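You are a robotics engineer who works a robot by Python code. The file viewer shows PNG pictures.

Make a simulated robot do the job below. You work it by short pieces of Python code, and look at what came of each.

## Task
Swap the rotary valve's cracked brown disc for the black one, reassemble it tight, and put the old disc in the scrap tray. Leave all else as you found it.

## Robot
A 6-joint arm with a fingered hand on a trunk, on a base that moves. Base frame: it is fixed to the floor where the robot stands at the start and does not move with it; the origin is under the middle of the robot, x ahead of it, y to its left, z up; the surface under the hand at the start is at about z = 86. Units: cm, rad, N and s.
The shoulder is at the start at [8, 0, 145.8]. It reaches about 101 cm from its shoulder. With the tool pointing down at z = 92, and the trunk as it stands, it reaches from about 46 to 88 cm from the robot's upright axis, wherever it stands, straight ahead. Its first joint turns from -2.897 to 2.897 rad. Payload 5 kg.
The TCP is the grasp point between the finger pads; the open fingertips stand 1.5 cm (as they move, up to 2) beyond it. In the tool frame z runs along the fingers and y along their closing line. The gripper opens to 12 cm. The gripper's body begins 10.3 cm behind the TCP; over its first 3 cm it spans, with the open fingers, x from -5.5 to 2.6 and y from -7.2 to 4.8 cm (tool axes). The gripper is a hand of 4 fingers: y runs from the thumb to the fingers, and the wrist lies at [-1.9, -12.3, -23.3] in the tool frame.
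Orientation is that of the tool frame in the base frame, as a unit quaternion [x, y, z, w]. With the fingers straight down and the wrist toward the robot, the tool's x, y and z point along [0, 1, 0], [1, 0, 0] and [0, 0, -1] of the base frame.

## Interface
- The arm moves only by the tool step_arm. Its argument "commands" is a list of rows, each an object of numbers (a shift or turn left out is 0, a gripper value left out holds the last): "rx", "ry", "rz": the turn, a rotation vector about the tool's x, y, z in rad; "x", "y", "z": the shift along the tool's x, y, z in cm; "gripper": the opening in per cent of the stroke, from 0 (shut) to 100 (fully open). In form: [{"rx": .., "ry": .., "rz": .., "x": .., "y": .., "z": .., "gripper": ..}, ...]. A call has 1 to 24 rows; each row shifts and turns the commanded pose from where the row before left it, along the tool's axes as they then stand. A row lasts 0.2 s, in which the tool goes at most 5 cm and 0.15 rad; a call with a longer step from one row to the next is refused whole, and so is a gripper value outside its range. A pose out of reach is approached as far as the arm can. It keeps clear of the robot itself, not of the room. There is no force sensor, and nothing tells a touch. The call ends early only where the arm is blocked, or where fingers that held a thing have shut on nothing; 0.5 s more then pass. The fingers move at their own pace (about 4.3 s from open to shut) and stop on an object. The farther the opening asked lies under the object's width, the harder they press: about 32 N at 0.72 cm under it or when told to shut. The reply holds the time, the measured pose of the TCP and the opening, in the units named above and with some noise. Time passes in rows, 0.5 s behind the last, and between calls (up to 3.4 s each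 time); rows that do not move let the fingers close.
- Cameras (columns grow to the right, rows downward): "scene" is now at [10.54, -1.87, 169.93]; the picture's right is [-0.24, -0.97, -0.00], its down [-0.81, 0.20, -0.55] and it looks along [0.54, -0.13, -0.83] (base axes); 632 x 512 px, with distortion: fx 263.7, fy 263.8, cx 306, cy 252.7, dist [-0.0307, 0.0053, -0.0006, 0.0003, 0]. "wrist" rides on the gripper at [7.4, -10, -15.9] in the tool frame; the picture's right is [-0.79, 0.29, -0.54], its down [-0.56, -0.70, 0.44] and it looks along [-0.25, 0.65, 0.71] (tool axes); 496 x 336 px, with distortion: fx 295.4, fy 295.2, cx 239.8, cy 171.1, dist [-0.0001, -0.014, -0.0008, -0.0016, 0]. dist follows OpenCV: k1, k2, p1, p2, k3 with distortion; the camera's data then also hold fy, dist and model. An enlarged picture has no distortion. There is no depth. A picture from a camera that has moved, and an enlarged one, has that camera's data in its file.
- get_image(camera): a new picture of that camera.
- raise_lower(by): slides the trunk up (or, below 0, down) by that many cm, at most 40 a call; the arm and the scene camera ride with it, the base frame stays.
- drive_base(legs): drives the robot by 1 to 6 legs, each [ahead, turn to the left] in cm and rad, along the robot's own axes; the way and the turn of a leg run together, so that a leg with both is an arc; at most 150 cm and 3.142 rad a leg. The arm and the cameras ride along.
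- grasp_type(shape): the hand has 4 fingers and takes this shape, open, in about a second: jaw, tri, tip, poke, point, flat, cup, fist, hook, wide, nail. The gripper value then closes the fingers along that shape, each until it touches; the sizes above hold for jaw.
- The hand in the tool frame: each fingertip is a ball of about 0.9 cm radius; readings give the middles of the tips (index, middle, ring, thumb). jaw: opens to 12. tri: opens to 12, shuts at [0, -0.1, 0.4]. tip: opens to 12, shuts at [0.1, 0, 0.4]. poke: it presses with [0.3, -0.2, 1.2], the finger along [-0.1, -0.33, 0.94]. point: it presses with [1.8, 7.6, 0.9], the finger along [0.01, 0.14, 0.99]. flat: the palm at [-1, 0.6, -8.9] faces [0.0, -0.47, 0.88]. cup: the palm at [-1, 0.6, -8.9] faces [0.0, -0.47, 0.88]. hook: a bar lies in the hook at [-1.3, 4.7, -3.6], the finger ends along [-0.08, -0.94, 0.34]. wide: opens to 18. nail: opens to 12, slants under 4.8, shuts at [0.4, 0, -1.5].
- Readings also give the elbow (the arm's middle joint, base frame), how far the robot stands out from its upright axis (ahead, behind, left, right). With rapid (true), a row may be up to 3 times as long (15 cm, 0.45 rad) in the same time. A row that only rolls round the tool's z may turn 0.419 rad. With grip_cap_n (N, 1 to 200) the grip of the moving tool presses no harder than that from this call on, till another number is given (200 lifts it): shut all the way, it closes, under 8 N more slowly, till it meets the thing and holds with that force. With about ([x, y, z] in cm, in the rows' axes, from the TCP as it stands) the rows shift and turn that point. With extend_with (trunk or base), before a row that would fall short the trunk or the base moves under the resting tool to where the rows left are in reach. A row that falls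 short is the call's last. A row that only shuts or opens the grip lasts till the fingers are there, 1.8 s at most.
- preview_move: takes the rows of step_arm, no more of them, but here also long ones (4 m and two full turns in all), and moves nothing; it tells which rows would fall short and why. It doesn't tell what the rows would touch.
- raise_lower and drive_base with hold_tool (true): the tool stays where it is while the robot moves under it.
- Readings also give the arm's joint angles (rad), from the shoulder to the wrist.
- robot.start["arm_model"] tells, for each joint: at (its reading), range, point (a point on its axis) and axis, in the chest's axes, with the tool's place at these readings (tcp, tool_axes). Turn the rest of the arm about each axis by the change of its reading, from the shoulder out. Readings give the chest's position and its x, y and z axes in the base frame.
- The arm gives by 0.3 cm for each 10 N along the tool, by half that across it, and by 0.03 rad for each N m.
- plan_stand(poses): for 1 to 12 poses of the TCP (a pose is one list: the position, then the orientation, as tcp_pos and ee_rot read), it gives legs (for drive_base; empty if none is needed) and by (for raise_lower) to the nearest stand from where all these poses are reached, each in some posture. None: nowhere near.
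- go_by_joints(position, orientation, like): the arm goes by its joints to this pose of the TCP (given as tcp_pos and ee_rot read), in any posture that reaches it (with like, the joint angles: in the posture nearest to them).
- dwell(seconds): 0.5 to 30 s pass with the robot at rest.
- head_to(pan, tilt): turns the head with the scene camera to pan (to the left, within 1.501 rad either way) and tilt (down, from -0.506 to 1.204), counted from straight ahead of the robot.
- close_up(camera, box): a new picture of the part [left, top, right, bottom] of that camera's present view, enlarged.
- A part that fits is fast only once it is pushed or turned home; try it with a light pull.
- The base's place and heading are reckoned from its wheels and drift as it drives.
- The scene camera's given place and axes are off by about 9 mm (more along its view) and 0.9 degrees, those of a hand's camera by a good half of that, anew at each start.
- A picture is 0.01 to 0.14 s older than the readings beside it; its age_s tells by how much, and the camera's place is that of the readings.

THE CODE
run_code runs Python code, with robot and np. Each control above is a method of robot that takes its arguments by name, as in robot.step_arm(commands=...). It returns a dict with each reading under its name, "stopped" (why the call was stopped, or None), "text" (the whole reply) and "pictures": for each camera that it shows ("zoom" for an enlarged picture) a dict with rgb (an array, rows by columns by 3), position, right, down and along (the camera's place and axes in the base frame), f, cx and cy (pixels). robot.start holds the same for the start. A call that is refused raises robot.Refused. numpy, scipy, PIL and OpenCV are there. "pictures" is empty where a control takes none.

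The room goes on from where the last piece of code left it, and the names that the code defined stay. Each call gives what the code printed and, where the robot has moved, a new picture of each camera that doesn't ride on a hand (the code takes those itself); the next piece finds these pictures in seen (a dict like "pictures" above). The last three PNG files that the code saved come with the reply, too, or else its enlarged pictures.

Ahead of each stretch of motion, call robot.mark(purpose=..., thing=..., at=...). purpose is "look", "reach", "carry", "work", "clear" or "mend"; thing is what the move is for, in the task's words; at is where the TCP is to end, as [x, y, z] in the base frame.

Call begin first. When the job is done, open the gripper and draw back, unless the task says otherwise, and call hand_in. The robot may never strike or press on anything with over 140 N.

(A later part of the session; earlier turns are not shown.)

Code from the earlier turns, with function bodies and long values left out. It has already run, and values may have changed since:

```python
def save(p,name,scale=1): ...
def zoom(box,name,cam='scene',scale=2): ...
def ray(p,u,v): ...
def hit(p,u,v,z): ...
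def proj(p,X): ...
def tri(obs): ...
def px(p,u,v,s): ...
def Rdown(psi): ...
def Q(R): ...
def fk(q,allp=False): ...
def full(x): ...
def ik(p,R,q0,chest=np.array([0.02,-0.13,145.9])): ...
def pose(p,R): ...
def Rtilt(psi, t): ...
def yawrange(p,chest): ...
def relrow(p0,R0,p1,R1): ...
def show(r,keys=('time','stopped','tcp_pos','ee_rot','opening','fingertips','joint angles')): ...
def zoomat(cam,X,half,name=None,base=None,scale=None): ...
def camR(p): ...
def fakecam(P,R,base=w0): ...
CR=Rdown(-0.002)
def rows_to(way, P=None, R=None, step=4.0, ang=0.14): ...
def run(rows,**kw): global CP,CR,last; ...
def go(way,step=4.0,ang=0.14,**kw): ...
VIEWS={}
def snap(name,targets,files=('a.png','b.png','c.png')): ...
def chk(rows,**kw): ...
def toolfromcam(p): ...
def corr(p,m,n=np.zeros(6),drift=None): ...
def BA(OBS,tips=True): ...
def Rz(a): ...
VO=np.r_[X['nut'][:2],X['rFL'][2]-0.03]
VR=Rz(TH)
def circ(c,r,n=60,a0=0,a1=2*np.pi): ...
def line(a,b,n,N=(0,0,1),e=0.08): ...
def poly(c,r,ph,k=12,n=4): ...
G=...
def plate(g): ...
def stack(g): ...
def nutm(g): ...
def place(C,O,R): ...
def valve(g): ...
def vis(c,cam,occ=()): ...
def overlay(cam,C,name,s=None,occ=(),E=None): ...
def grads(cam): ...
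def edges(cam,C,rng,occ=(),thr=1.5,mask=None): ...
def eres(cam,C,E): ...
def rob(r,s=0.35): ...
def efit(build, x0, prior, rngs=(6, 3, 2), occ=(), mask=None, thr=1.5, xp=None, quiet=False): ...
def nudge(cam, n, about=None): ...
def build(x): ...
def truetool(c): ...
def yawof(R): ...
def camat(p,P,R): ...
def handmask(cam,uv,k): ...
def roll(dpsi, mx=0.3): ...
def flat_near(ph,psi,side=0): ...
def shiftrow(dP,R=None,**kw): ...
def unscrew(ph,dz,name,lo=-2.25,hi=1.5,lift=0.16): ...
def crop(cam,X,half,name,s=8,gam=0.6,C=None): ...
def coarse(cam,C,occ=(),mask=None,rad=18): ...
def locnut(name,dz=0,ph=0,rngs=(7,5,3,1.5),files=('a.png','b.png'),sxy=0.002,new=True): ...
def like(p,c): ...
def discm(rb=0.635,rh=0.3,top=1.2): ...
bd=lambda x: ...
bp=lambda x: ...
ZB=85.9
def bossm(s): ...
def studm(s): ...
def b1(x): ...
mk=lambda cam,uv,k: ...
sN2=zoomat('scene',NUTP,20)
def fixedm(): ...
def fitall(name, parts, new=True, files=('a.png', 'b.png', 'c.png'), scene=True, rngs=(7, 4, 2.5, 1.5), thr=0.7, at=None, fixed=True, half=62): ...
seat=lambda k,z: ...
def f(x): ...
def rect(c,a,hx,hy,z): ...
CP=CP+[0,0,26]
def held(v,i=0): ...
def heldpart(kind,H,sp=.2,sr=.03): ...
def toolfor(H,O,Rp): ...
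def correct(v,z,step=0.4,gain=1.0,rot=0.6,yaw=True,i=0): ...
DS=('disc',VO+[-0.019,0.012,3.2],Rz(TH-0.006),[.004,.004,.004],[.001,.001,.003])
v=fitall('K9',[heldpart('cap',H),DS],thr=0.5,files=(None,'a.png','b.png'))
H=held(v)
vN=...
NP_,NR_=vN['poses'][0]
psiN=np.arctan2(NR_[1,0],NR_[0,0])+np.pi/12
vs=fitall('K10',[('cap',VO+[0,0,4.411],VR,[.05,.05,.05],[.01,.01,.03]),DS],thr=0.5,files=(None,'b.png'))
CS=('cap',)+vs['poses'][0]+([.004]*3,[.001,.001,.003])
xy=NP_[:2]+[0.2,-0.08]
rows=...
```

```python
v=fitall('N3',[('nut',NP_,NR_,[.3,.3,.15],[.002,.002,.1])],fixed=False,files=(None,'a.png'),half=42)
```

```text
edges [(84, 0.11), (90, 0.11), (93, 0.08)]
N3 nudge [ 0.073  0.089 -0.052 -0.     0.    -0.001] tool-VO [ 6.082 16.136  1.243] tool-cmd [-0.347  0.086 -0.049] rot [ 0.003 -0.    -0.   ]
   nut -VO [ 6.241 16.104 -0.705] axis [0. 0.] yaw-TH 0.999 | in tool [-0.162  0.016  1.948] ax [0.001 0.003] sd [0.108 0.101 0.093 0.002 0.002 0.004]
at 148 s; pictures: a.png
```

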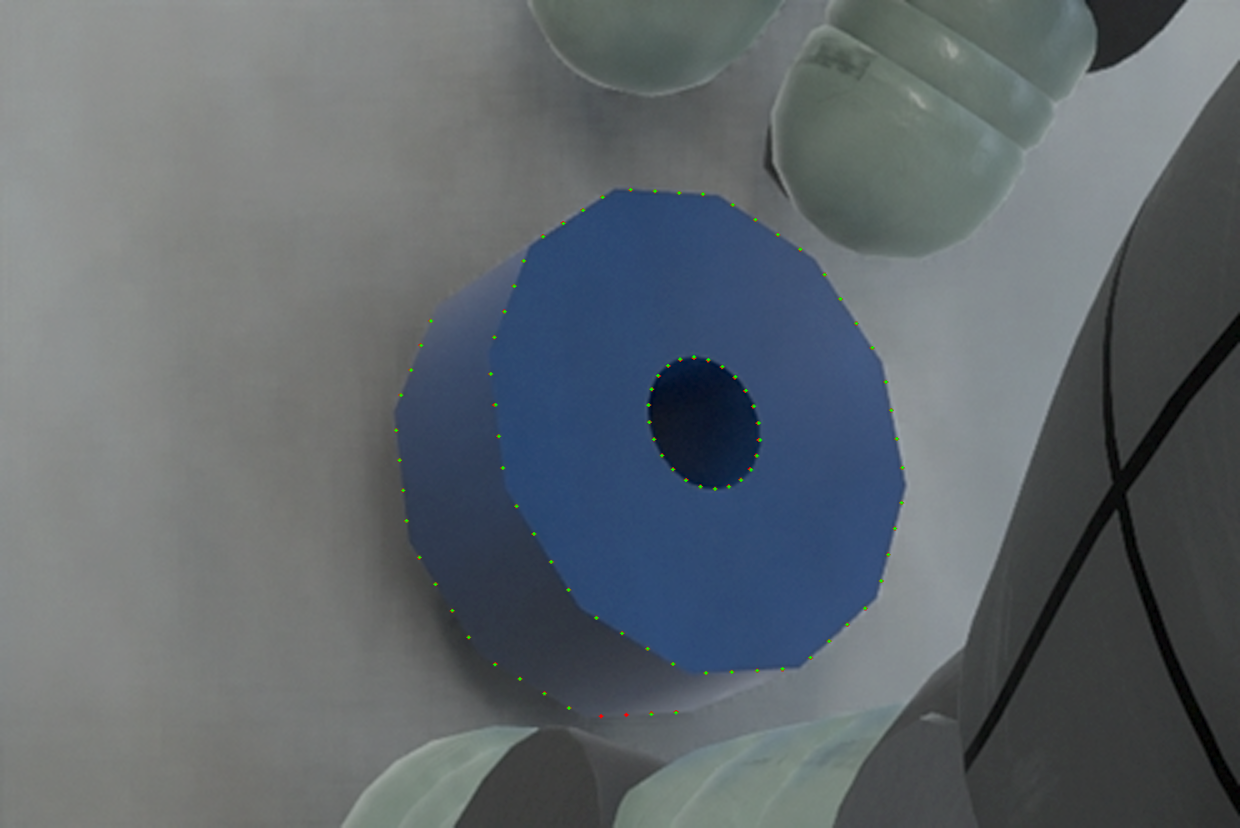

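```python
run([dict(x=-0.15,y=0.03,z=0.2,gripper=35),dict(z=0.15,gripper=30),dict(gripper=0)],grip_cap_n=18)
v=fitall('N4',[('nut',v['poses'][0][0],v['poses'][0][1],[.3,.3,.15],[.02,.02,.1])],fixed=False,files=(None,'a.png'),half=42)
H=held(v)
if H[0][2]<1.8 and np.hypot(*H[0][:2])<0.3 and np.hypot(*H[1][:2,2])<0.05:
    robot.mark(purpose='carry',thing='blue nut (onto the stud)',at=[70.4,-20.4,95.5])
    ERR=np.array([-0.36,0.2,-0.08])
    Rt=Rdown(1.48);Pt=VO+[0,0,8.0]-Rt@H[0]-ERR;print(Pt)
    rows=rows_to([(CP+[0,0,0.6],CR,None),(CP+[0,-0.4,3],CR,None,1.3),([75.5,-7.5,95],Rdown(1.3),None,2.6),([73.5,-13,97.4],Rdown(1.37),None,3),(Pt+[0.4,1.0,0.95],Rdown(1.45),None,2.3),(Pt,Rt,None,0.5)])
    if chk(rows): run(rows)
```

```text
{'time': 149.8, 'stopped': None, 'tcp_pos': [76.49, -4.27, 87.63], 'ee_rot': [0.167, 0.986, 0.001, 0.0], 'opening': 2.68, 'fingertips': [[1.18, 2.06, 0.43], [-1.08, 1.89, 0.44], [-3.31, -0.85, -6.99], [0.12, -2.28, 0.28]], 'joint angles': [0.33, 0.361, 0.0, 1.141, 0.651, -1.511, -1.606]} yaw 1.235 zaxis [ 0.     0.002 -1.   ]
   cmd [76.901 -4.308 87.65 ] yaw 1.235 err [-0.411  0.038 -0.02 ] [ 0.002 -0.     0.001] chest [17.39, 0.01, 153.82]
edges [(75, 0.15), (77, 0.16), (91, 0.07)]
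N4 nudge [0.06  0.109 0.039 0.    0.001 0.   ] tool-VO [ 6.337 16.148  0.799] tool-cmd [-0.243  0.119 -0.143] rot [ 0.002 -0.001 -0.001]
   nut -VO [ 6.156 16.198 -0.737] axis [0.015 0.013] yaw-TH 0.893 | in tool [ 0.188 -0.016  1.536] ax [-0.01   0.019] sd [0.11  0.102 0.095 0.003 0.003 0.005]
[ 70.869 -20.538  96.324]
preview: every row is in reach
{'time': 153.6, 'stopped': None, 'tcp_pos': [70.61, -20.56, 96.29], 'ee_rot': [0.045, 0.999, 0.0, 0.001], 'opening': 2.29, 'fingertips': [[1.16, 2.01, 0.38], [-1.13, 1.7, 0.49], [-3.3, -0.52, -7.66], [-0.07, -2.35, 0.38]], 'joint angles': [0.627, 0.487, 0.0, 1.194, 0.599, -1.972, -1.946]} yaw 1.481 zaxis [ 0.002 -0.    -1.   ]
   cmd [ 70.869 -20.538  96.324] yaw 1.480 err [-0.259 -0.022 -0.034] [-0.    -0.002  0.001] chest [17.39, 0.02, 153.82]
at 154 s; pictures: scene, a.png
```

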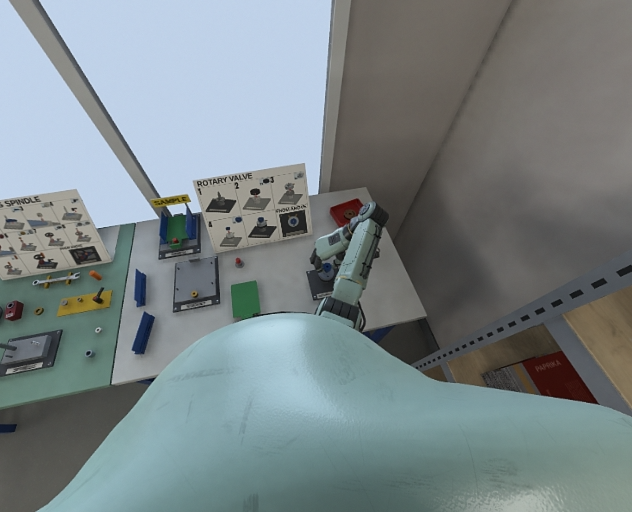

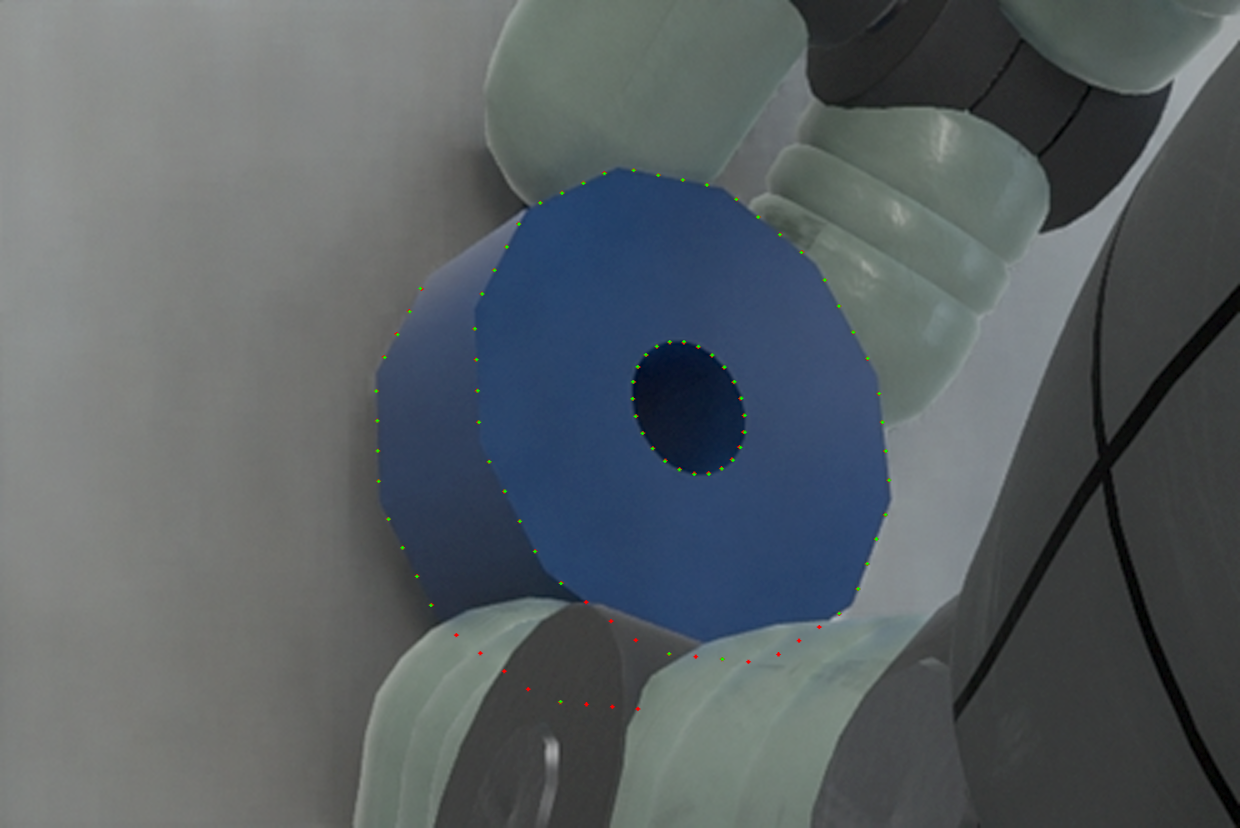

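```python
v=fitall('N5',[heldpart('nut',H),CS,DS],thr=0.5,files=(None,'a.png','b.png'),half=50);H=held(v)
```

```text
edges [(382, 0.15), (246, 0.16), (391, 0.11)]
N5 nudge [-0.12   0.241 -0.071 -0.    -0.003 -0.001] tool-VO [ 0.328 -0.112  9.398] tool-cmd [-0.221  0.089 -0.218] rot [ 0.    -0.004 -0.001]
   nut -VO [ 0.196 -0.182  7.815] axis [0.001 0.023] yaw-TH 1.164 | in tool [ 0.131 -0.082  1.582] ax [-0.003  0.023] sd [0.005 0.006 0.007 0.002 0.002 0.004]
   cap -VO [-0.025  0.004  4.414] axis [-0.001 -0.   ] yaw-TH 0.008 | in tool [0.381 0.081 4.983] ax [-0.003  0.   ] sd [0.003 0.003 0.003 0.001 0.001 0.001]
   disc -VO [-0.018  0.007  3.199] axis [-0.001 -0.001] yaw-TH -0.006 | in tool [0.38  0.084 6.198] ax [-0.004 -0.   ] sd [0.003 0.003 0.003 0.001 0.001 0.003]
at 154 s; pictures: a.png, b.png
```

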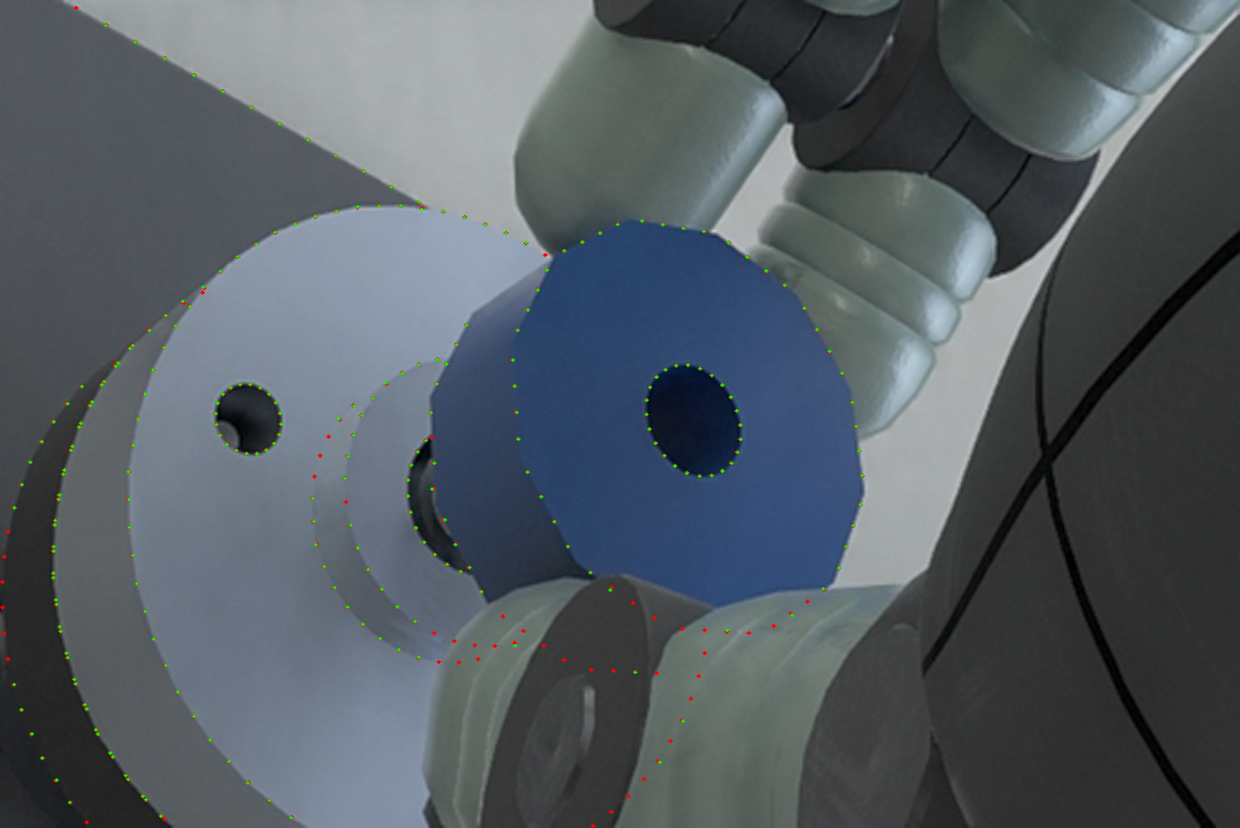

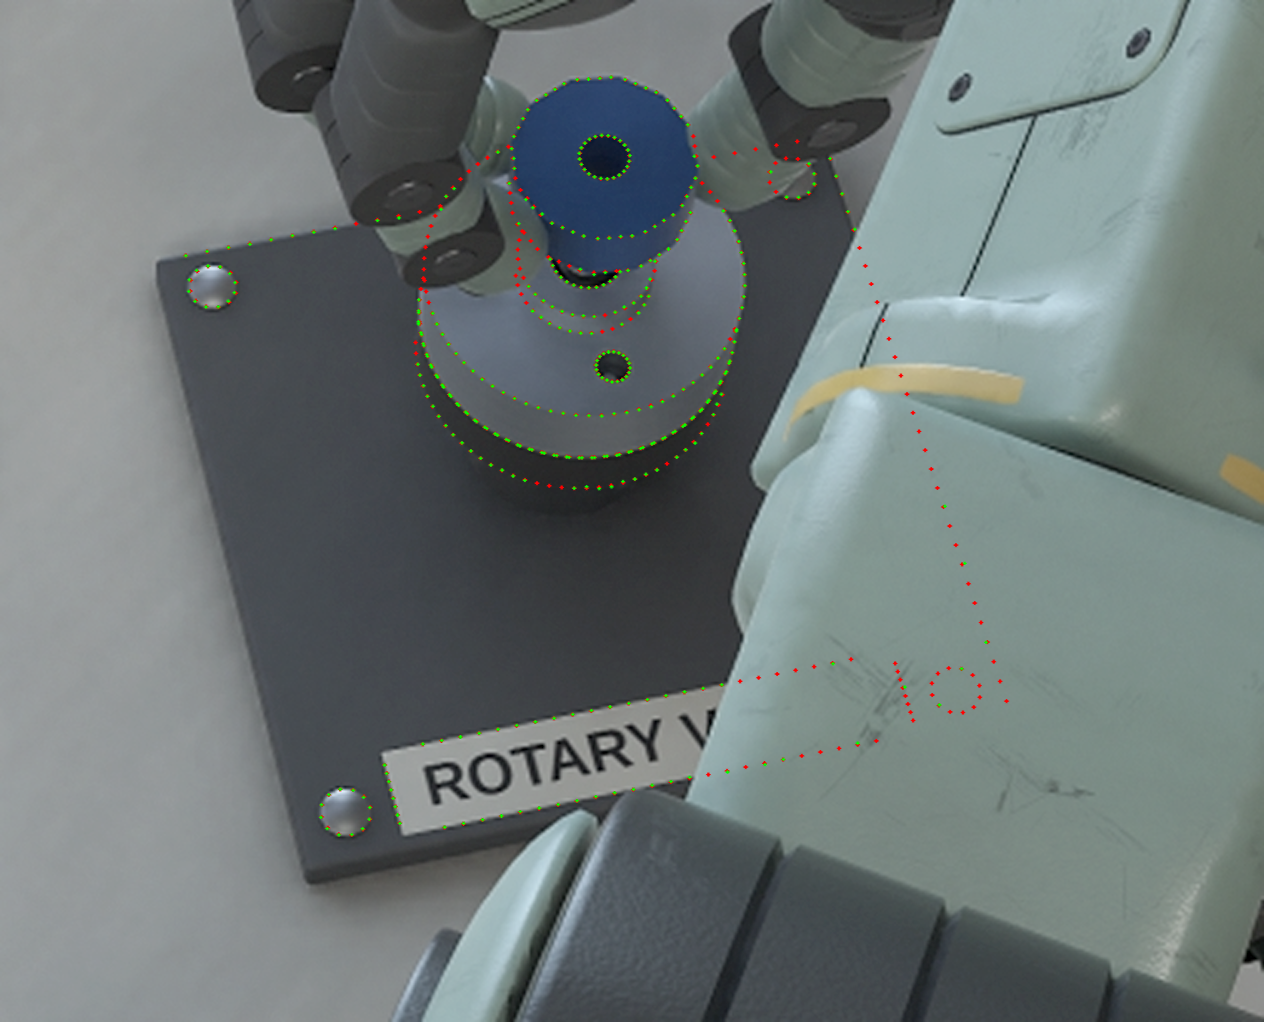

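```python
correct(v,7.76,rot=0.8,yaw=False)
v=fitall('N6',[heldpart('nut',H),CS,DS],thr=0.5,files=(None,'a.png'),half=50);H=held(v)
```

```text
{'time': 154.1, 'stopped': None, 'tcp_pos': [70.47, -20.49, 96.2], 'ee_rot': [0.045, 0.999, 0.009, 0.002], 'opening': 2.29, 'fingertips': [[1.16, 2.01, 0.38], [-1.13, 1.7, 0.49], [-3.3, -0.52, -7.66], [-0.07, -2.35, 0.38]], 'joint angles': [0.634, 0.483, 0.0, 1.192, 0.616, -1.976, -1.95]} yaw 1.481 zaxis [ 0.005  0.018 -1.   ]
   cmd [ 70.671 -20.384  96.27 ] yaw 1.480 err [-0.201 -0.106 -0.07 ] [-0.    -0.004  0.001] chest [17.38, 0.02, 153.79]
edges [(376, 0.15), (240, 0.15), (393, 0.11)]
N6 nudge [-0.038  0.259  0.015  0.002 -0.001  0.   ] tool-VO [0.178 0.078 9.373] tool-cmd [-0.173  0.125 -0.189] rot [-0.    -0.007 -0.   ]
   nut -VO [0.047 0.03  7.796] axis [-0.002  0.006] yaw-TH 1.163 | in tool [ 0.135 -0.088  1.574] ax [-0.003  0.024] sd [0.005 0.006 0.007 0.002 0.002 0.004]
   cap -VO [-0.023  0.002  4.413] axis [-0.001 -0.   ] yaw-TH 0.008 | in tool [ 0.222 -0.185  4.956] ax [-0.005  0.018] sd [0.003 0.003 0.003 0.001 0.001 0.001]
   disc -VO [-0.017  0.007  3.2  ] axis [-0.001 -0.001] yaw-TH -0.006 | in tool [ 0.224 -0.203  6.169] ax [-0.005  0.018] sd [0.003 0.003 0.003 0.001 0.001 0.003]
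at 154 s; pictures: scene, a.png
```

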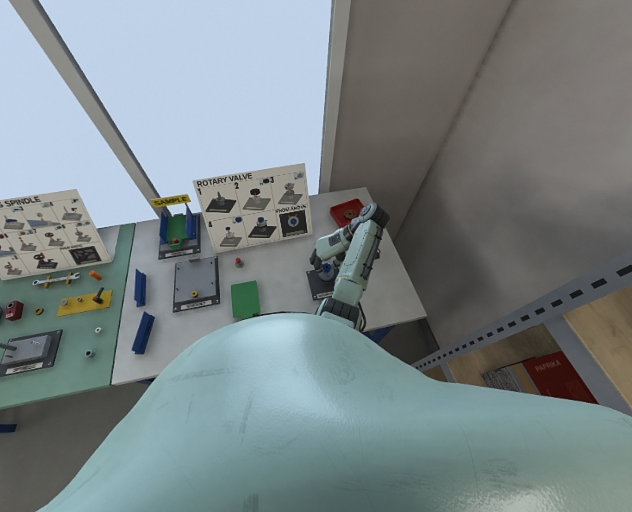

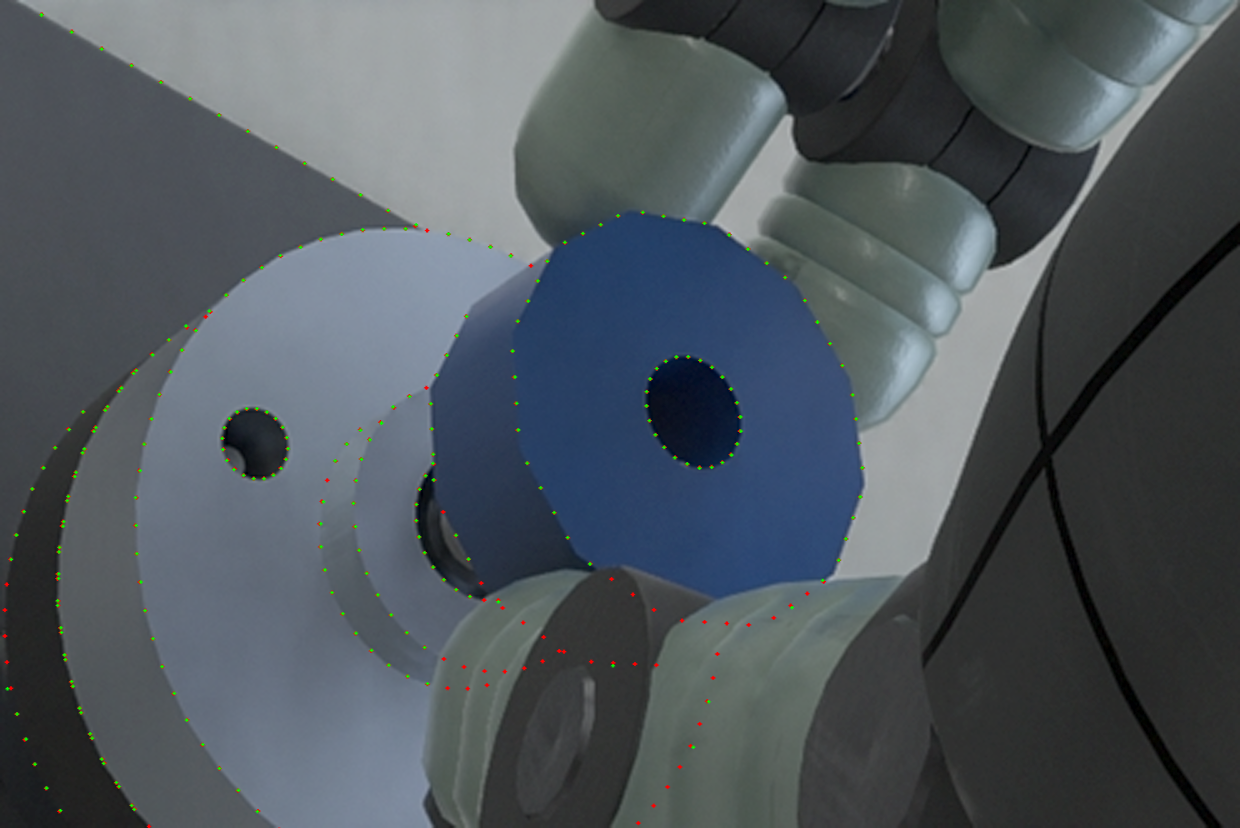

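```python
correct(v,6.92,step=0.18,gain=0.6,rot=0,yaw=False)
v=fitall('N7',[heldpart('nut',H),CS,DS],thr=0.5,files=(None,'a.png'),half=50);H=held(v)
```

```text
{'time': 155.6, 'stopped': None, 'tcp_pos': [70.38, -20.45, 95.5], 'ee_rot': [0.045, 0.999, 0.009, 0.002], 'opening': 2.31, 'fingertips': [[1.14, 1.88, 0.4], [-1.13, 1.7, 0.49], [-3.3, -0.52, -7.66], [-0.07, -2.35, 0.38]], 'joint angles': [0.635, 0.482, 0.0, 1.173, 0.611, -1.958, -1.963]} yaw 1.481 zaxis [ 0.005  0.018 -1.   ]
   cmd [ 70.642 -20.403  95.394] yaw 1.480 err [-0.262 -0.047  0.106] [-0.    -0.004  0.001] chest [17.4, 0.05, 153.8]
edges [(353, 0.14), (225, 0.15), (365, 0.14)]
N7 nudge [-0.137  0.204 -0.06   0.    -0.002  0.001] tool-VO [0.091 0.064 8.651] tool-cmd [-0.231  0.13  -0.035] rot [-0.001 -0.008 -0.001]
   nut -VO [-0.003  0.005  7.112] axis [-0.005 -0.001] yaw-TH 1.179 | in tool [ 0.1   -0.095  1.536] ax [-0.003  0.017] sd [0.005 0.006 0.007 0.002 0.002 0.004]
   cap -VO [-0.024  0.002  4.413] axis [-0.001 -0.   ] yaw-TH 0.008 | in tool [ 0.142 -0.15   4.234] ax [-0.007  0.018] sd [0.003 0.003 0.004 0.001 0.001 0.001]
   disc -VO [-0.019  0.007  3.2  ] axis [-0.    -0.001] yaw-TH -0.006 | in tool [ 0.147 -0.167  5.448] ax [-0.007  0.018] sd [0.003 0.003 0.003 0.001 0.001 0.003]
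at 156 s; pictures: scene, a.png
```

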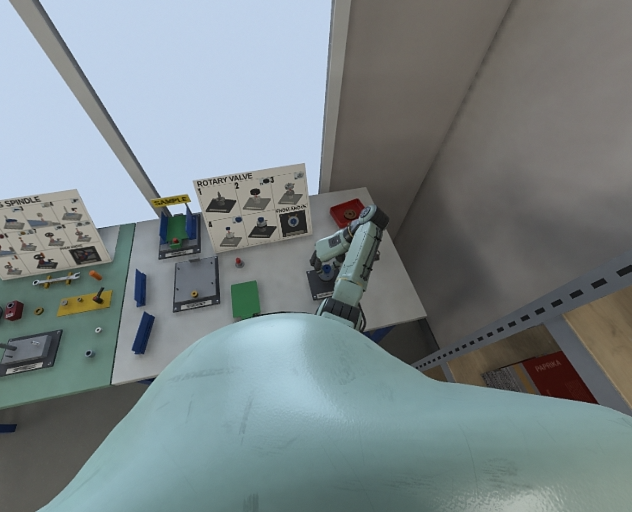

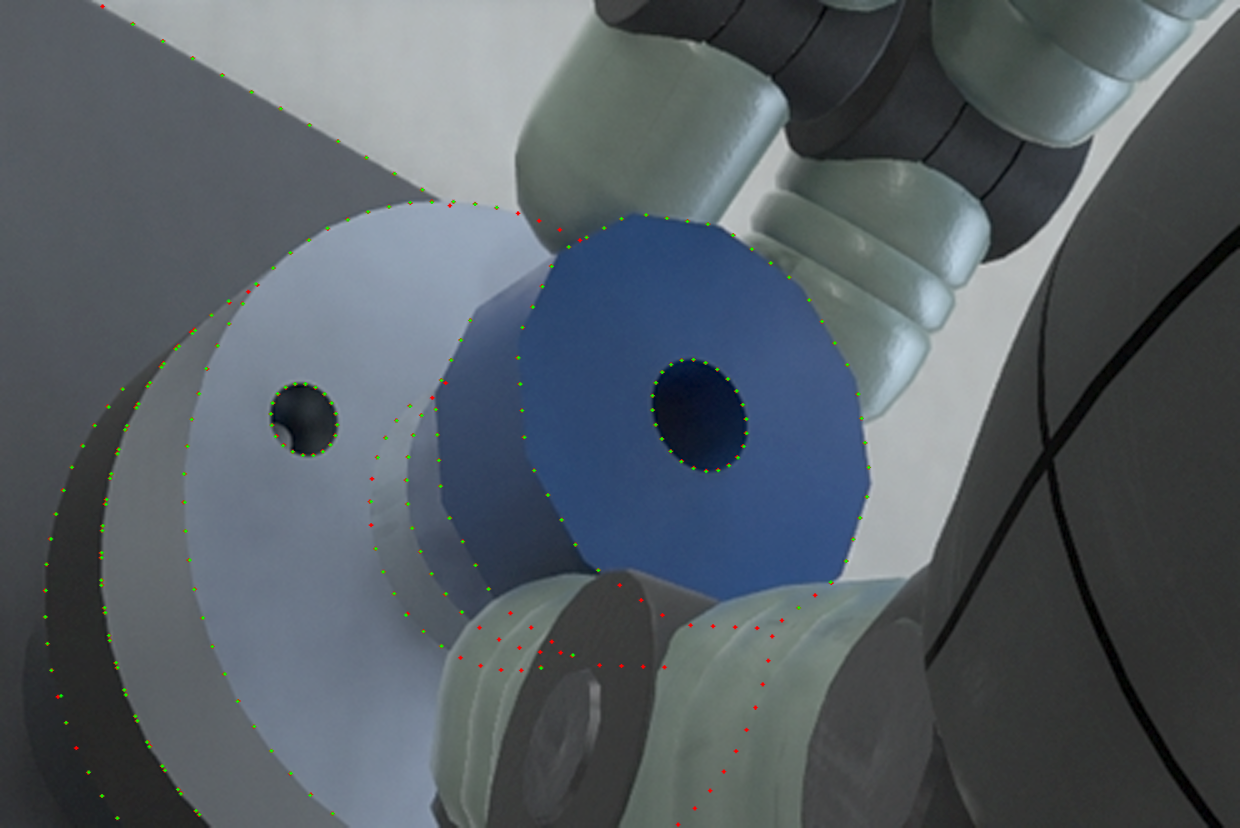

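```python
OFF=np.array([0.23,-0.07,0]);G.update(ccx=-0.023,ccy=0.002,dcx=-0.018,dcy=0.007,hx=-1.923,hy=-0.013)
robot.mark(purpose='work',thing='blue nut of the rotary valve (screw on and tighten)',at=[70.35,-20.35,95.0])
z0=CP[2]
rows=rows_to([(np.r_[(VO+OFF)[:2]+[0.05,-0.03],z0-0.09],Rdown(0.5),None)],ang=0.142)
d=-2.2-0.5;n=11;rows+=[dict(rz=(-d-0.14)/n)]*n+[dict(rz=0.14)]
if chk(rows):
    run(rows)
    v=locnut('S1b',0.42,1.179-3.68)
```

```text
preview: every row is in reach
{'time': 159.9, 'stopped': None, 'tcp_pos': [70.34, -20.62, 95.36], 'ee_rot': [0.951, -0.309, -0.001, 0.003], 'opening': 2.3, 'fingertips': [[1.14, 1.88, 0.4], [-1.22, 1.77, 0.55], [-3.3, -0.52, -7.66], [-0.07, -2.35, 0.38]], 'joint angles': [0.185, 0.342, 0.0, 1.398, -0.637, -1.972, 1.831]} yaw -2.199 zaxis [-0.004 -0.005 -1.   ]
   cmd [ 70.6   -20.437  95.304] yaw -2.200 err [-0.26  -0.183  0.056] [-0.005  0.004  0.001] chest [17.37, 0.05, 153.79]
edges [(159, 0.14), (124, 0.18)]
S1b nudge [-0.062  0.052 -0.144  0.    -0.001  0.001] | tool-VO [-0.073  0.029  8.561] tool-cmd [-0.353  0.129 -0.035] rot [-0.004  0.002  0.   ] 
 nut dz 0.405 ph -2.491 xy [0. 0.] nut mid in tool [ 0.075 -0.021  0.336]
at 160 s; pictures: scene, a.png, b.png
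```

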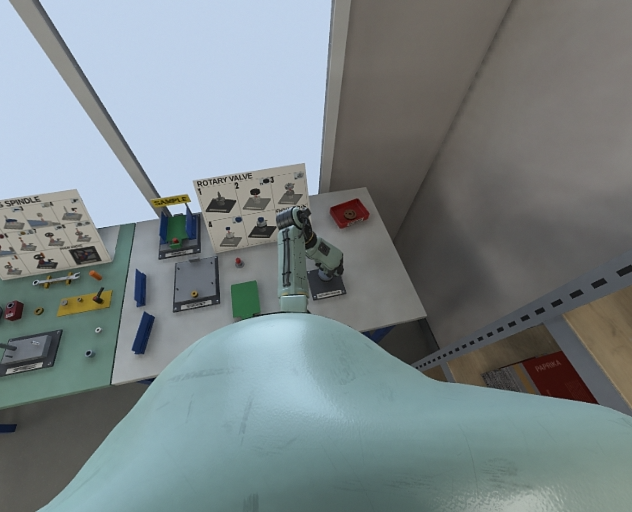

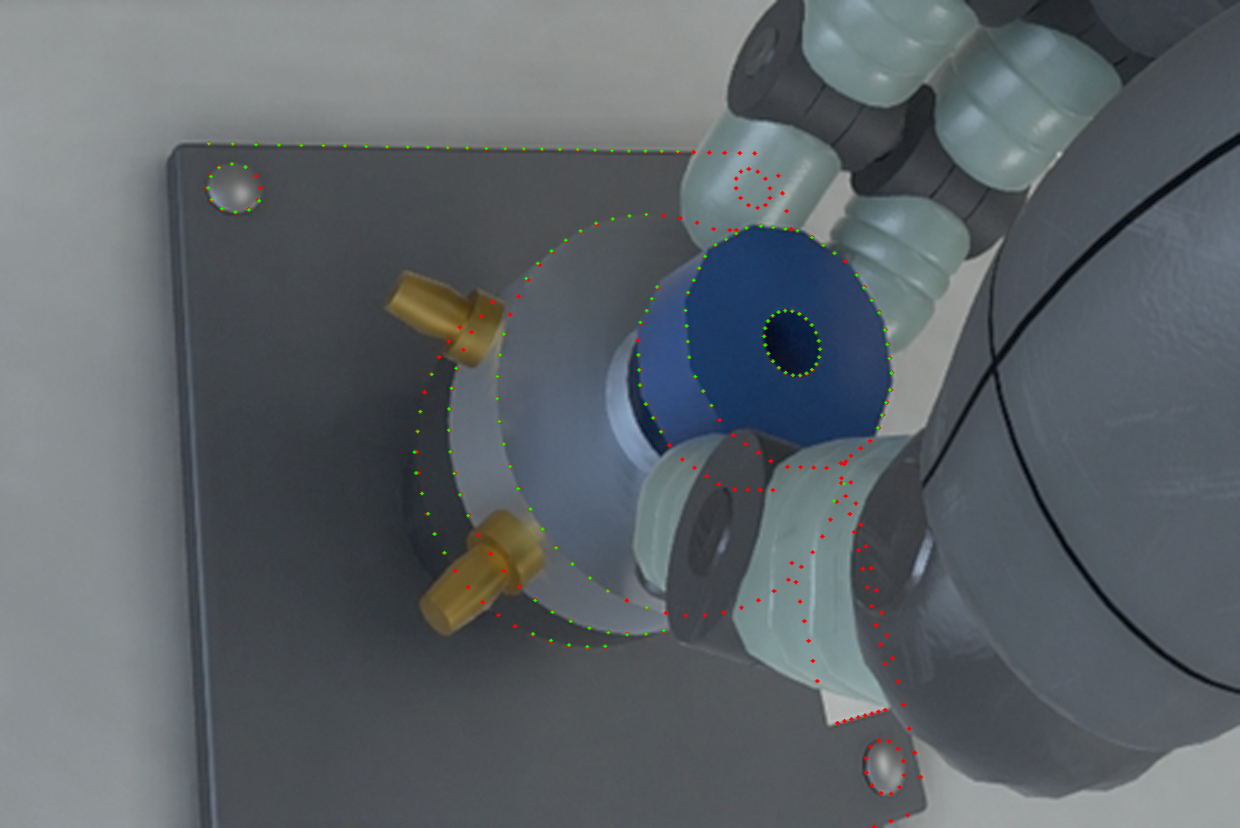

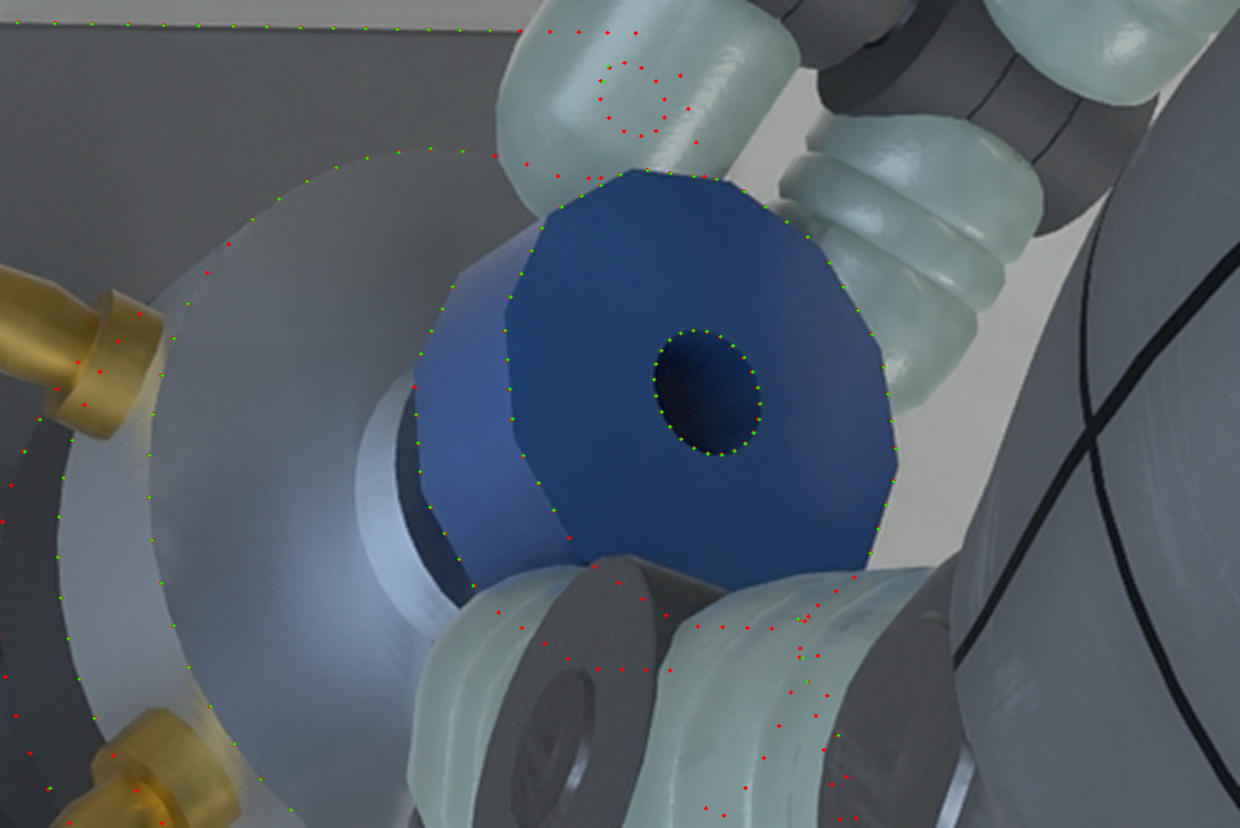

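```python
def regrip(ph,dz,hi=1.53,cap=18):
    psi=flat_near(ph,hi,-1)
    rows=[dict(gripper=40)]+roll(psi-yawof(CR),0.33)
    rows+=[shiftrow(VO+OFF+[0,0,8.36+dz]-CP,Rdown(psi),gripper=30),dict(gripper=0)]
    assert chk(rows)
    r=run(rows,grip_cap_n=cap);assert not r['stopped']
def screw(ph,dz,name,lo=-2.2):
    regrip(ph,dz)
    va=locnut(name+'a',dz,ph,files=('a.png',))
    d=yawof(CR)-lo;n=int(np.ceil((d-0.28)/0.28))
    rows=[dict(rz=0.14,z=0.05)]+[dict(rz=(d-0.28)/n)]*n+[dict(rz=0.14,z=0.03)]
    assert chk(rows)
    r=run(rows);assert not r['stopped']
    return locnut(name+'b',dz-d*0.02,va['x'][7]-d,files=('b.png',))
print(flat_near(v['x'][7],1.53,-1))
for i in (2,3):
    v=screw(v['x'][7],v['x'][6],'S%d'%i)
    dev=v['x'][6]-(0.405+(v['x'][7]+2.491)*0.01995);print('DEV',dev)
    if abs(dev)>0.025: break
```

```text
1.4077968348864913
preview: every row is in reach
{'time': 166.0, 'stopped': None, 'tcp_pos': [70.34, -20.59, 95.39], 'ee_rot': [0.083, 0.997, 0.001, 0.0], 'opening': 2.2, 'fingertips': [[1.14, 1.71, 0.61], [-1.25, 1.76, 0.46], [-3.24, -0.78, -7.16], [-0.07, -2.35, 0.38]], 'joint angles': [0.639, 0.456, 0.0, 1.22, 0.613, -1.936, -1.894]} yaw 1.405 zaxis [ 0.     0.002 -1.   ]
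   cmd [ 70.55  -20.407  95.473] yaw 1.408 err [-0.21  -0.183 -0.083] [ 0.002 -0.    -0.003] chest [17.39, 0.05, 153.79]
edges [(271, 0.15), (145, 0.16)]
S2a nudge [-0.113  0.214 -0.058  0.001 -0.001  0.001] | tool-VO [-0.002  0.077  8.599] tool-cmd [-0.232  0.147 -0.166] rot [ 0.002 -0.001 -0.001] 
 nut dz 0.414 ph -2.492 xy [-0.002  0.001] nut mid in tool [-0.012 -0.076  0.365]
preview: every row is in reach
{'time': 169.4, 'stopped': None, 'tcp_pos': [70.37, -20.66, 95.34], 'ee_rot': [0.95, -0.311, 0.002, 0.003], 'opening': 2.23, 'fingertips': [[1.14, 1.71, 0.61], [-1.13, 1.76, 0.5], [-3.33, -0.54, -7.8], [0.07, -2.36, 0.34]], 'joint angles': [0.185, 0.339, 0.0, 1.403, -0.637, -1.972, 1.836]} yaw -2.204 zaxis [ 0.002 -0.007 -1.   ]
   cmd [ 70.55  -20.407  95.393] yaw -2.200 err [-0.18  -0.253 -0.053] [-0.007 -0.002 -0.004] chest [17.49, 0.01, 153.79]
edges [(165, 0.13), (129, 0.17)]
S2b nudge [-0.009 -0.022 -0.146  0.    -0.001  0.003] | tool-VO [-0.049 -0.014  8.556] tool-cmd [-0.279  0.056 -0.129] rot [-0.006 -0.002 -0.002] 
 nut dz 0.334 ph -6.109 xy [0. 0.] nut mid in tool [ 0.029 -0.042  0.402]
DEV 0.001126926905901715
preview: every row is in reach
{'time': 176.2, 'stopped': None, 'tcp_pos': [70.31, -20.37, 95.34], 'ee_rot': [0.055, 0.999, 0.001, -0.001], 'opening': 2.1, 'fingertips': [[1.25, 1.68, 0.41], [-1.13, 1.76, 0.5], [-3.29, -0.8, -7.22], [0.01, -2.3, 0.33]], 'joint angles': [0.63, 0.475, 0.0, 1.187, 0.6, -1.951, -1.941]} yaw 1.461 zaxis [-0.002  0.002 -1.   ]
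   cmd [ 70.55  -20.407  95.402] yaw 1.455 err [-0.24   0.037 -0.062] [0.002 0.002 0.006] chest [17.44, 0.13, 153.78]
edges [(268, 0.14), (141, 0.18)]
S3a nudge [-0.031  0.056 -0.04   0.    -0.002  0.002] | tool-VO [0.07  0.085 8.556] tool-cmd [-0.16   0.155 -0.138] rot [ 0.003 -0.     0.005] 
 nut dz 0.345 ph -6.108 xy [-0.002  0.001] nut mid in tool [ 0.062 -0.093  0.391]
preview: every row is in reach
{'time': 179.8, 'stopped': None, 'tcp_pos': [70.35, -20.52, 95.17], 'ee_rot': [0.951, -0.308, 0.002, 0.003], 'opening': 2.05, 'fingertips': [[1.25, 1.68, 0.41], [-1.09, 1.75, 0.49], [-3.33, -0.5, -7.72], [0.01, -2.29, 0.27]], 'joint angles': [0.185, 0.337, 0.0, 1.403, -0.635, -1.967, 1.834]} yaw -2.197 zaxis [ 0.002 -0.007 -1.   ]
   cmd [ 70.55  -20.407  95.322] yaw -2.200 err [-0.2   -0.113 -0.152] [-0.007 -0.002  0.003] chest [17.31, -0.01, 153.74]
edges [(170, 0.14), (133, 0.17)]
S3b nudge [-0.041 -0.098 -0.089 -0.002 -0.     0.   ] | tool-VO [-0.119  0.011  8.469] tool-cmd [-0.349  0.081 -0.145] rot [-0.006 -0.004  0.002] 
 nut dz 0.254 ph -9.756 xy [-0.001  0.   ] nut mid in tool [ 0.1   -0.061  0.396]
DEV -0.005658958842240658
at 180 s; pictures: scene, a.png, b.png
```

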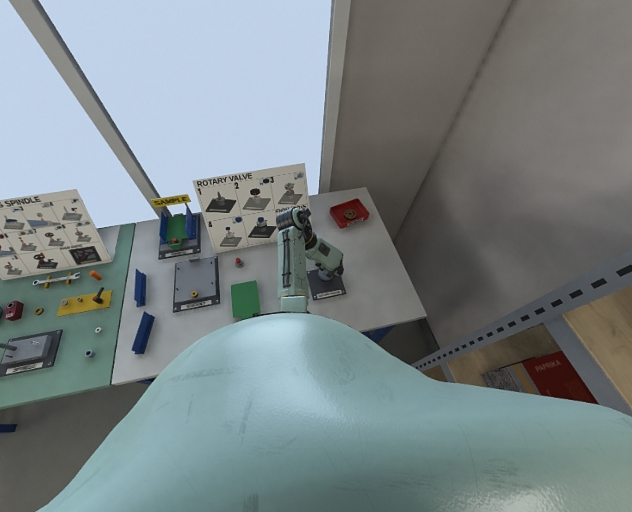

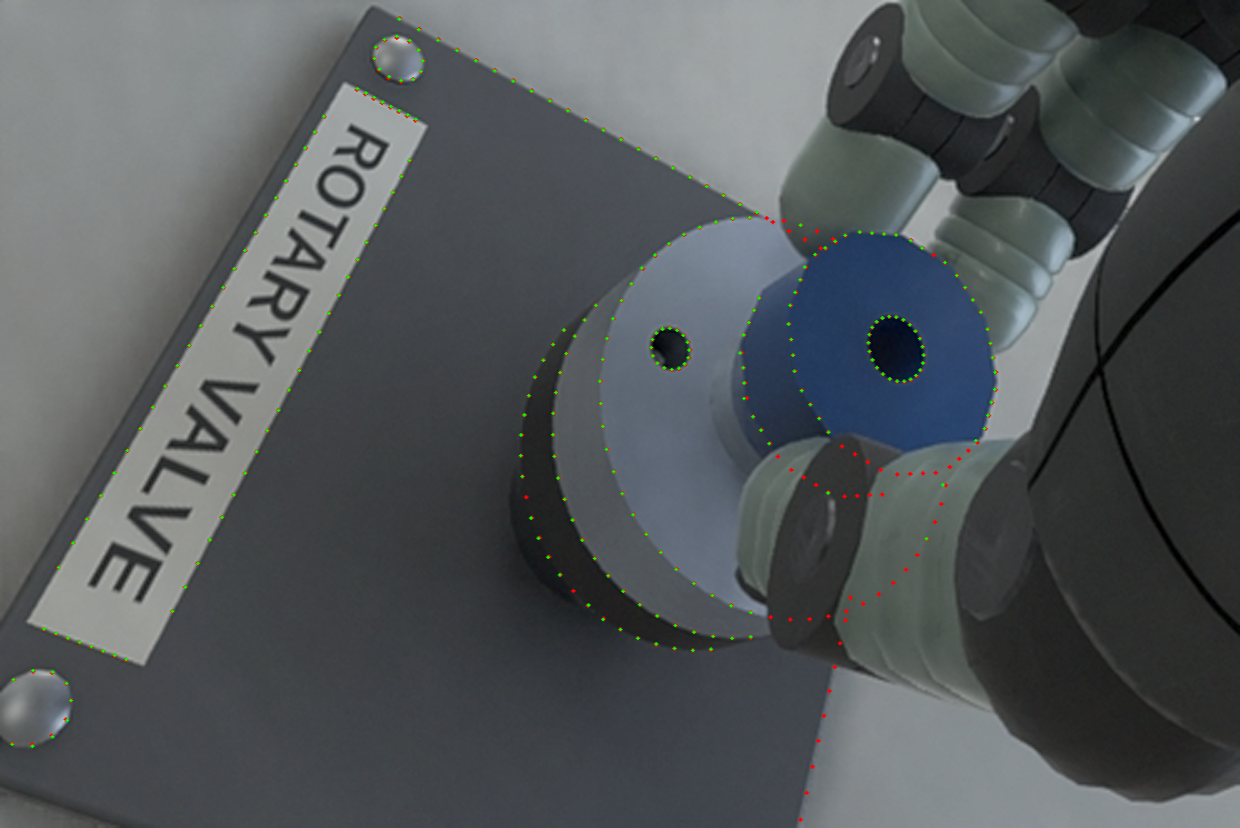

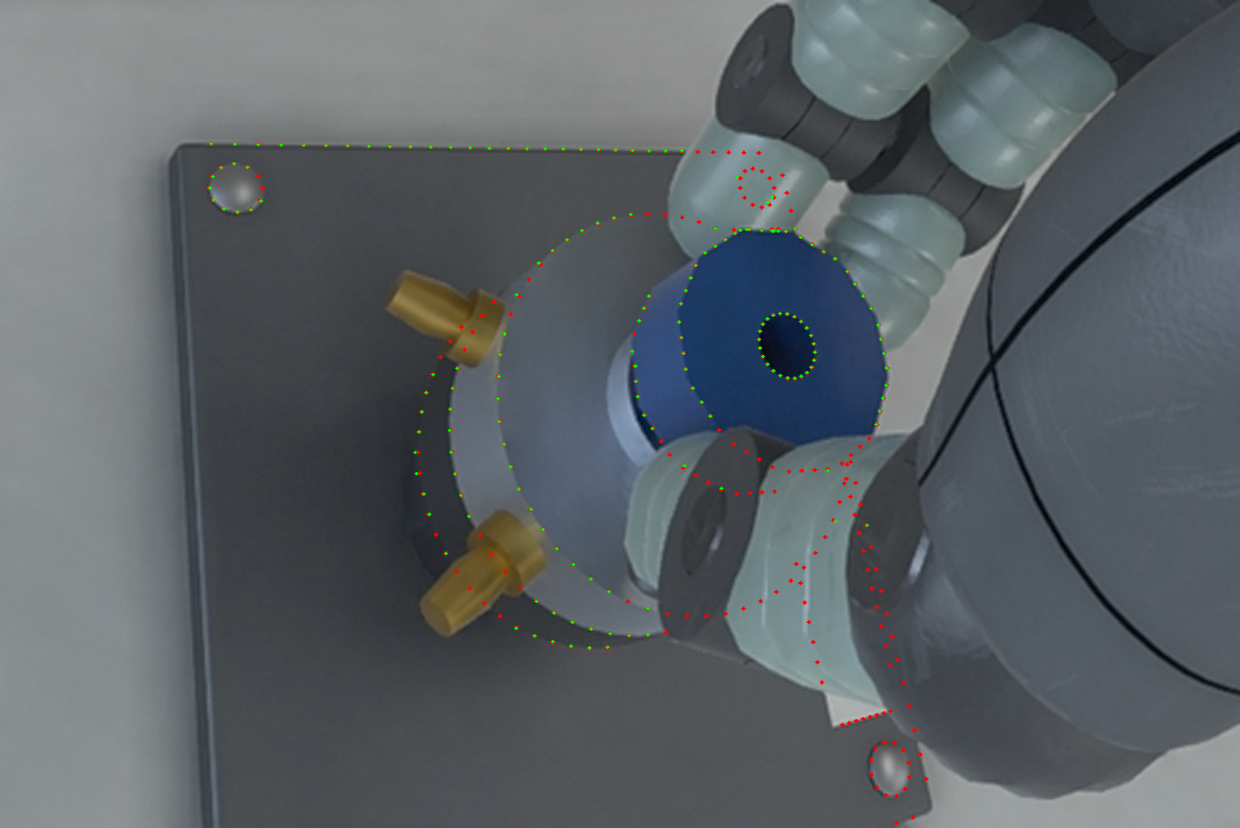

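```python
for i in (4,5,6):
    v=screw(v['x'][7],v['x'][6],'S%d'%i)
    dev=v['x'][6]-(0.405+(v['x'][7]+2.491)*0.01995);print('DEV',dev)
    if abs(dev)>0.025: break
```

```text
preview: every row is in reach
{'time': 186.0, 'stopped': None, 'tcp_pos': [70.22, -20.6, 95.39], 'ee_rot': [0.049, 0.999, 0.001, 0.0], 'opening': 2.8, 'fingertips': [[0.99, 2.09, 0.41], [-1.13, 2.1, 0.25], [-3.35, -0.76, -7.4], [0.03, -2.08, 0.26]], 'joint angles': [0.632, 0.476, 0.0, 1.185, 0.597, -1.958, -1.955]} yaw 1.473 zaxis [ 0.     0.002 -1.   ]
   cmd [ 70.55  -20.407  95.323] yaw 1.474 err [-0.33  -0.193  0.067] [ 0.002 -0.    -0.001] chest [17.34, -0.02, 153.74]
edges [(261, 0.13), (136, 0.18)]
S4a nudge [-0.108  0.125 -0.098  0.001 -0.002  0.001] | tool-VO [-0.035 -0.093  8.557] tool-cmd [-0.265 -0.023 -0.058] rot [ 0.003 -0.002 -0.   ] 
 nut dz 0.275 ph -9.771 xy [-0.002  0.001] nut mid in tool [-0.023  0.095  0.462]
preview: every row is in reach
{'time': 189.6, 'stopped': None, 'tcp_pos': [70.48, -20.53, 95.21], 'ee_rot': [0.951, -0.309, 0.002, 0.002], 'opening': 2.79, 'fingertips': [[0.99, 2.09, 0.41], [-1.25, 1.99, 0.35], [-3.31, -0.53, -7.69], [0.14, -2.1, 0.33]], 'joint angles': [0.185, 0.34, 0.0, 1.398, -0.632, -1.967, 1.836]} yaw -2.199 zaxis [ 0.003 -0.005 -1.   ]
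   cmd [ 70.55  -20.407  95.243] yaw -2.200 err [-0.07  -0.123 -0.033] [-0.005 -0.003  0.001] chest [17.45, 0.11, 153.81]
edges [(166, 0.15), (123, 0.17)]
S4b nudge [ 0.031 -0.028  0.086 -0.001 -0.001  0.001] | tool-VO [0.099 0.111 8.478] tool-cmd [-0.131  0.181 -0.057] rot [-0.003 -0.002  0.   ] 
 nut dz 0.198 ph -13.449 xy [0. 0.] nut mid in tool [-0.016  0.147  0.46 ]
DEV 0.01158095601090603
preview: every row is in reach
{'time': 196.6, 'stopped': None, 'tcp_pos': [70.28, -20.36, 95.2], 'ee_rot': [0.063, 0.998, 0.003, 0.002], 'opening': 2.15, 'fingertips': [[1.19, 1.72, 0.42], [-1.21, 1.8, 0.33], [-3.31, -0.8, -7.22], [-0.04, -2.45, 0.33]], 'joint angles': [0.635, 0.466, 0.0, 1.199, 0.609, -1.944, -1.93]} yaw 1.445 zaxis [ 0.004  0.006 -1.   ]
   cmd [ 70.55  -20.407  95.266] yaw 1.445 err [-0.27   0.047 -0.066] [ 0.006 -0.004 -0.   ] chest [17.46, 0.05, 153.68]
edges [(262, 0.12), (145, 0.21)]
S5a nudge [-0.029  0.216 -0.069  0.    -0.001 -0.   ] | tool-VO [0.011 0.131 8.456] tool-cmd [-0.219  0.201 -0.101] rot [ 0.006 -0.005 -0.002] 
 nut dz 0.198 ph -13.450 xy [-0.002  0.001] nut mid in tool [-0.001 -0.133  0.438]
preview: every row is in reach
{'time': 200.1, 'stopped': None, 'tcp_pos': [70.23, -20.66, 95.14], 'ee_rot': [0.951, -0.31, 0.003, 0.001], 'opening': 2.05, 'fingertips': [[1.21, 1.55, 0.47], [-1.02, 1.72, 0.44], [-3.34, -0.54, -7.83], [-0.04, -2.45, 0.33]], 'joint angles': [0.19, 0.337, 0.0, 1.401, -0.632, -1.965, 1.836]} yaw -2.201 zaxis [ 0.005 -0.004 -1.   ]
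   cmd [ 70.55  -20.407  95.186] yaw -2.200 err [-0.32  -0.253 -0.046] [-0.004 -0.005 -0.001] chest [17.49, -0.1, 153.79]
edges [(163, 0.16), (123, 0.18)]
S5b nudge [ 0.03   0.058 -0.031  0.001 -0.001  0.003] | tool-VO [-0.085 -0.122  8.396] tool-cmd [-0.315 -0.052 -0.082] rot [-0.003 -0.006 -0.001] 
 nut dz 0.122 ph -17.066 xy [-0. -0.] nut mid in tool [-0.007 -0.148  0.454]
DEV 0.007704875352771423
preview: every row is in reach
{'time': 207.1, 'stopped': None, 'tcp_pos': [70.33, -20.24, 95.11], 'ee_rot': [0.041, 0.999, 0.002, -0.001], 'opening': 2.27, 'fingertips': [[1.21, 1.66, 0.55], [-1.14, 1.8, 0.39], [-3.32, -0.81, -7.17], [-0.04, -2.45, 0.33]], 'joint angles': [0.627, 0.48, 0.0, 1.171, 0.592, -1.957, -1.969]} yaw 1.489 zaxis [-0.002  0.004 -1.   ]
   cmd [ 70.55  -20.407  95.19 ] yaw 1.494 err [-0.22   0.167 -0.08 ] [ 0.004  0.002 -0.005] chest [17.47, 0.05, 153.74]
edges [(263, 0.14), (138, 0.2)]
S6a nudge [-0.041  0.201 -0.063 -0.001 -0.001  0.   ] | tool-VO [-0.028  0.158  8.287] tool-cmd [-0.258  0.228 -0.195] rot [ 0.004  0.002 -0.005] 
 nut dz 0.127 ph -17.085 xy [-0.002  0.001] nut mid in tool [-0.039 -0.156  0.339]
preview: every row is in reach
{'time': 210.8, 'stopped': None, 'tcp_pos': [70.26, -20.56, 94.92], 'ee_rot': [0.95, -0.311, 0.001, 0.001], 'opening': 2.18, 'fingertips': [[1.21, 1.66, 0.55], [-1.09, 1.84, 0.55], [-3.31, -0.48, -7.78], [0.06, -2.48, 0.26]], 'joint angles': [0.187, 0.339, 0.0, 1.393, -0.634, -1.965, 1.84]} yaw -2.204 zaxis [ 0.001 -0.003 -1.   ]
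   cmd [ 70.55  -20.407  95.11 ] yaw -2.200 err [-0.29  -0.153 -0.19 ] [-0.003 -0.001 -0.004] chest [17.37, -0.05, 153.73]
edges [(162, 0.15), (127, 0.17)]
S6b nudge [ 0.126 -0.009 -0.01   0.    -0.     0.001] | tool-VO [-0.087 -0.08   8.257] tool-cmd [-0.317 -0.01  -0.145] rot [-0.003 -0.001 -0.003] 
 nut dz 0.049 ph -20.788 xy [0. 0.] nut mid in tool [ 0.022 -0.117  0.388]
DEV 0.008857835294506441
at 211 s; pictures: scene, a.png, b.png
```

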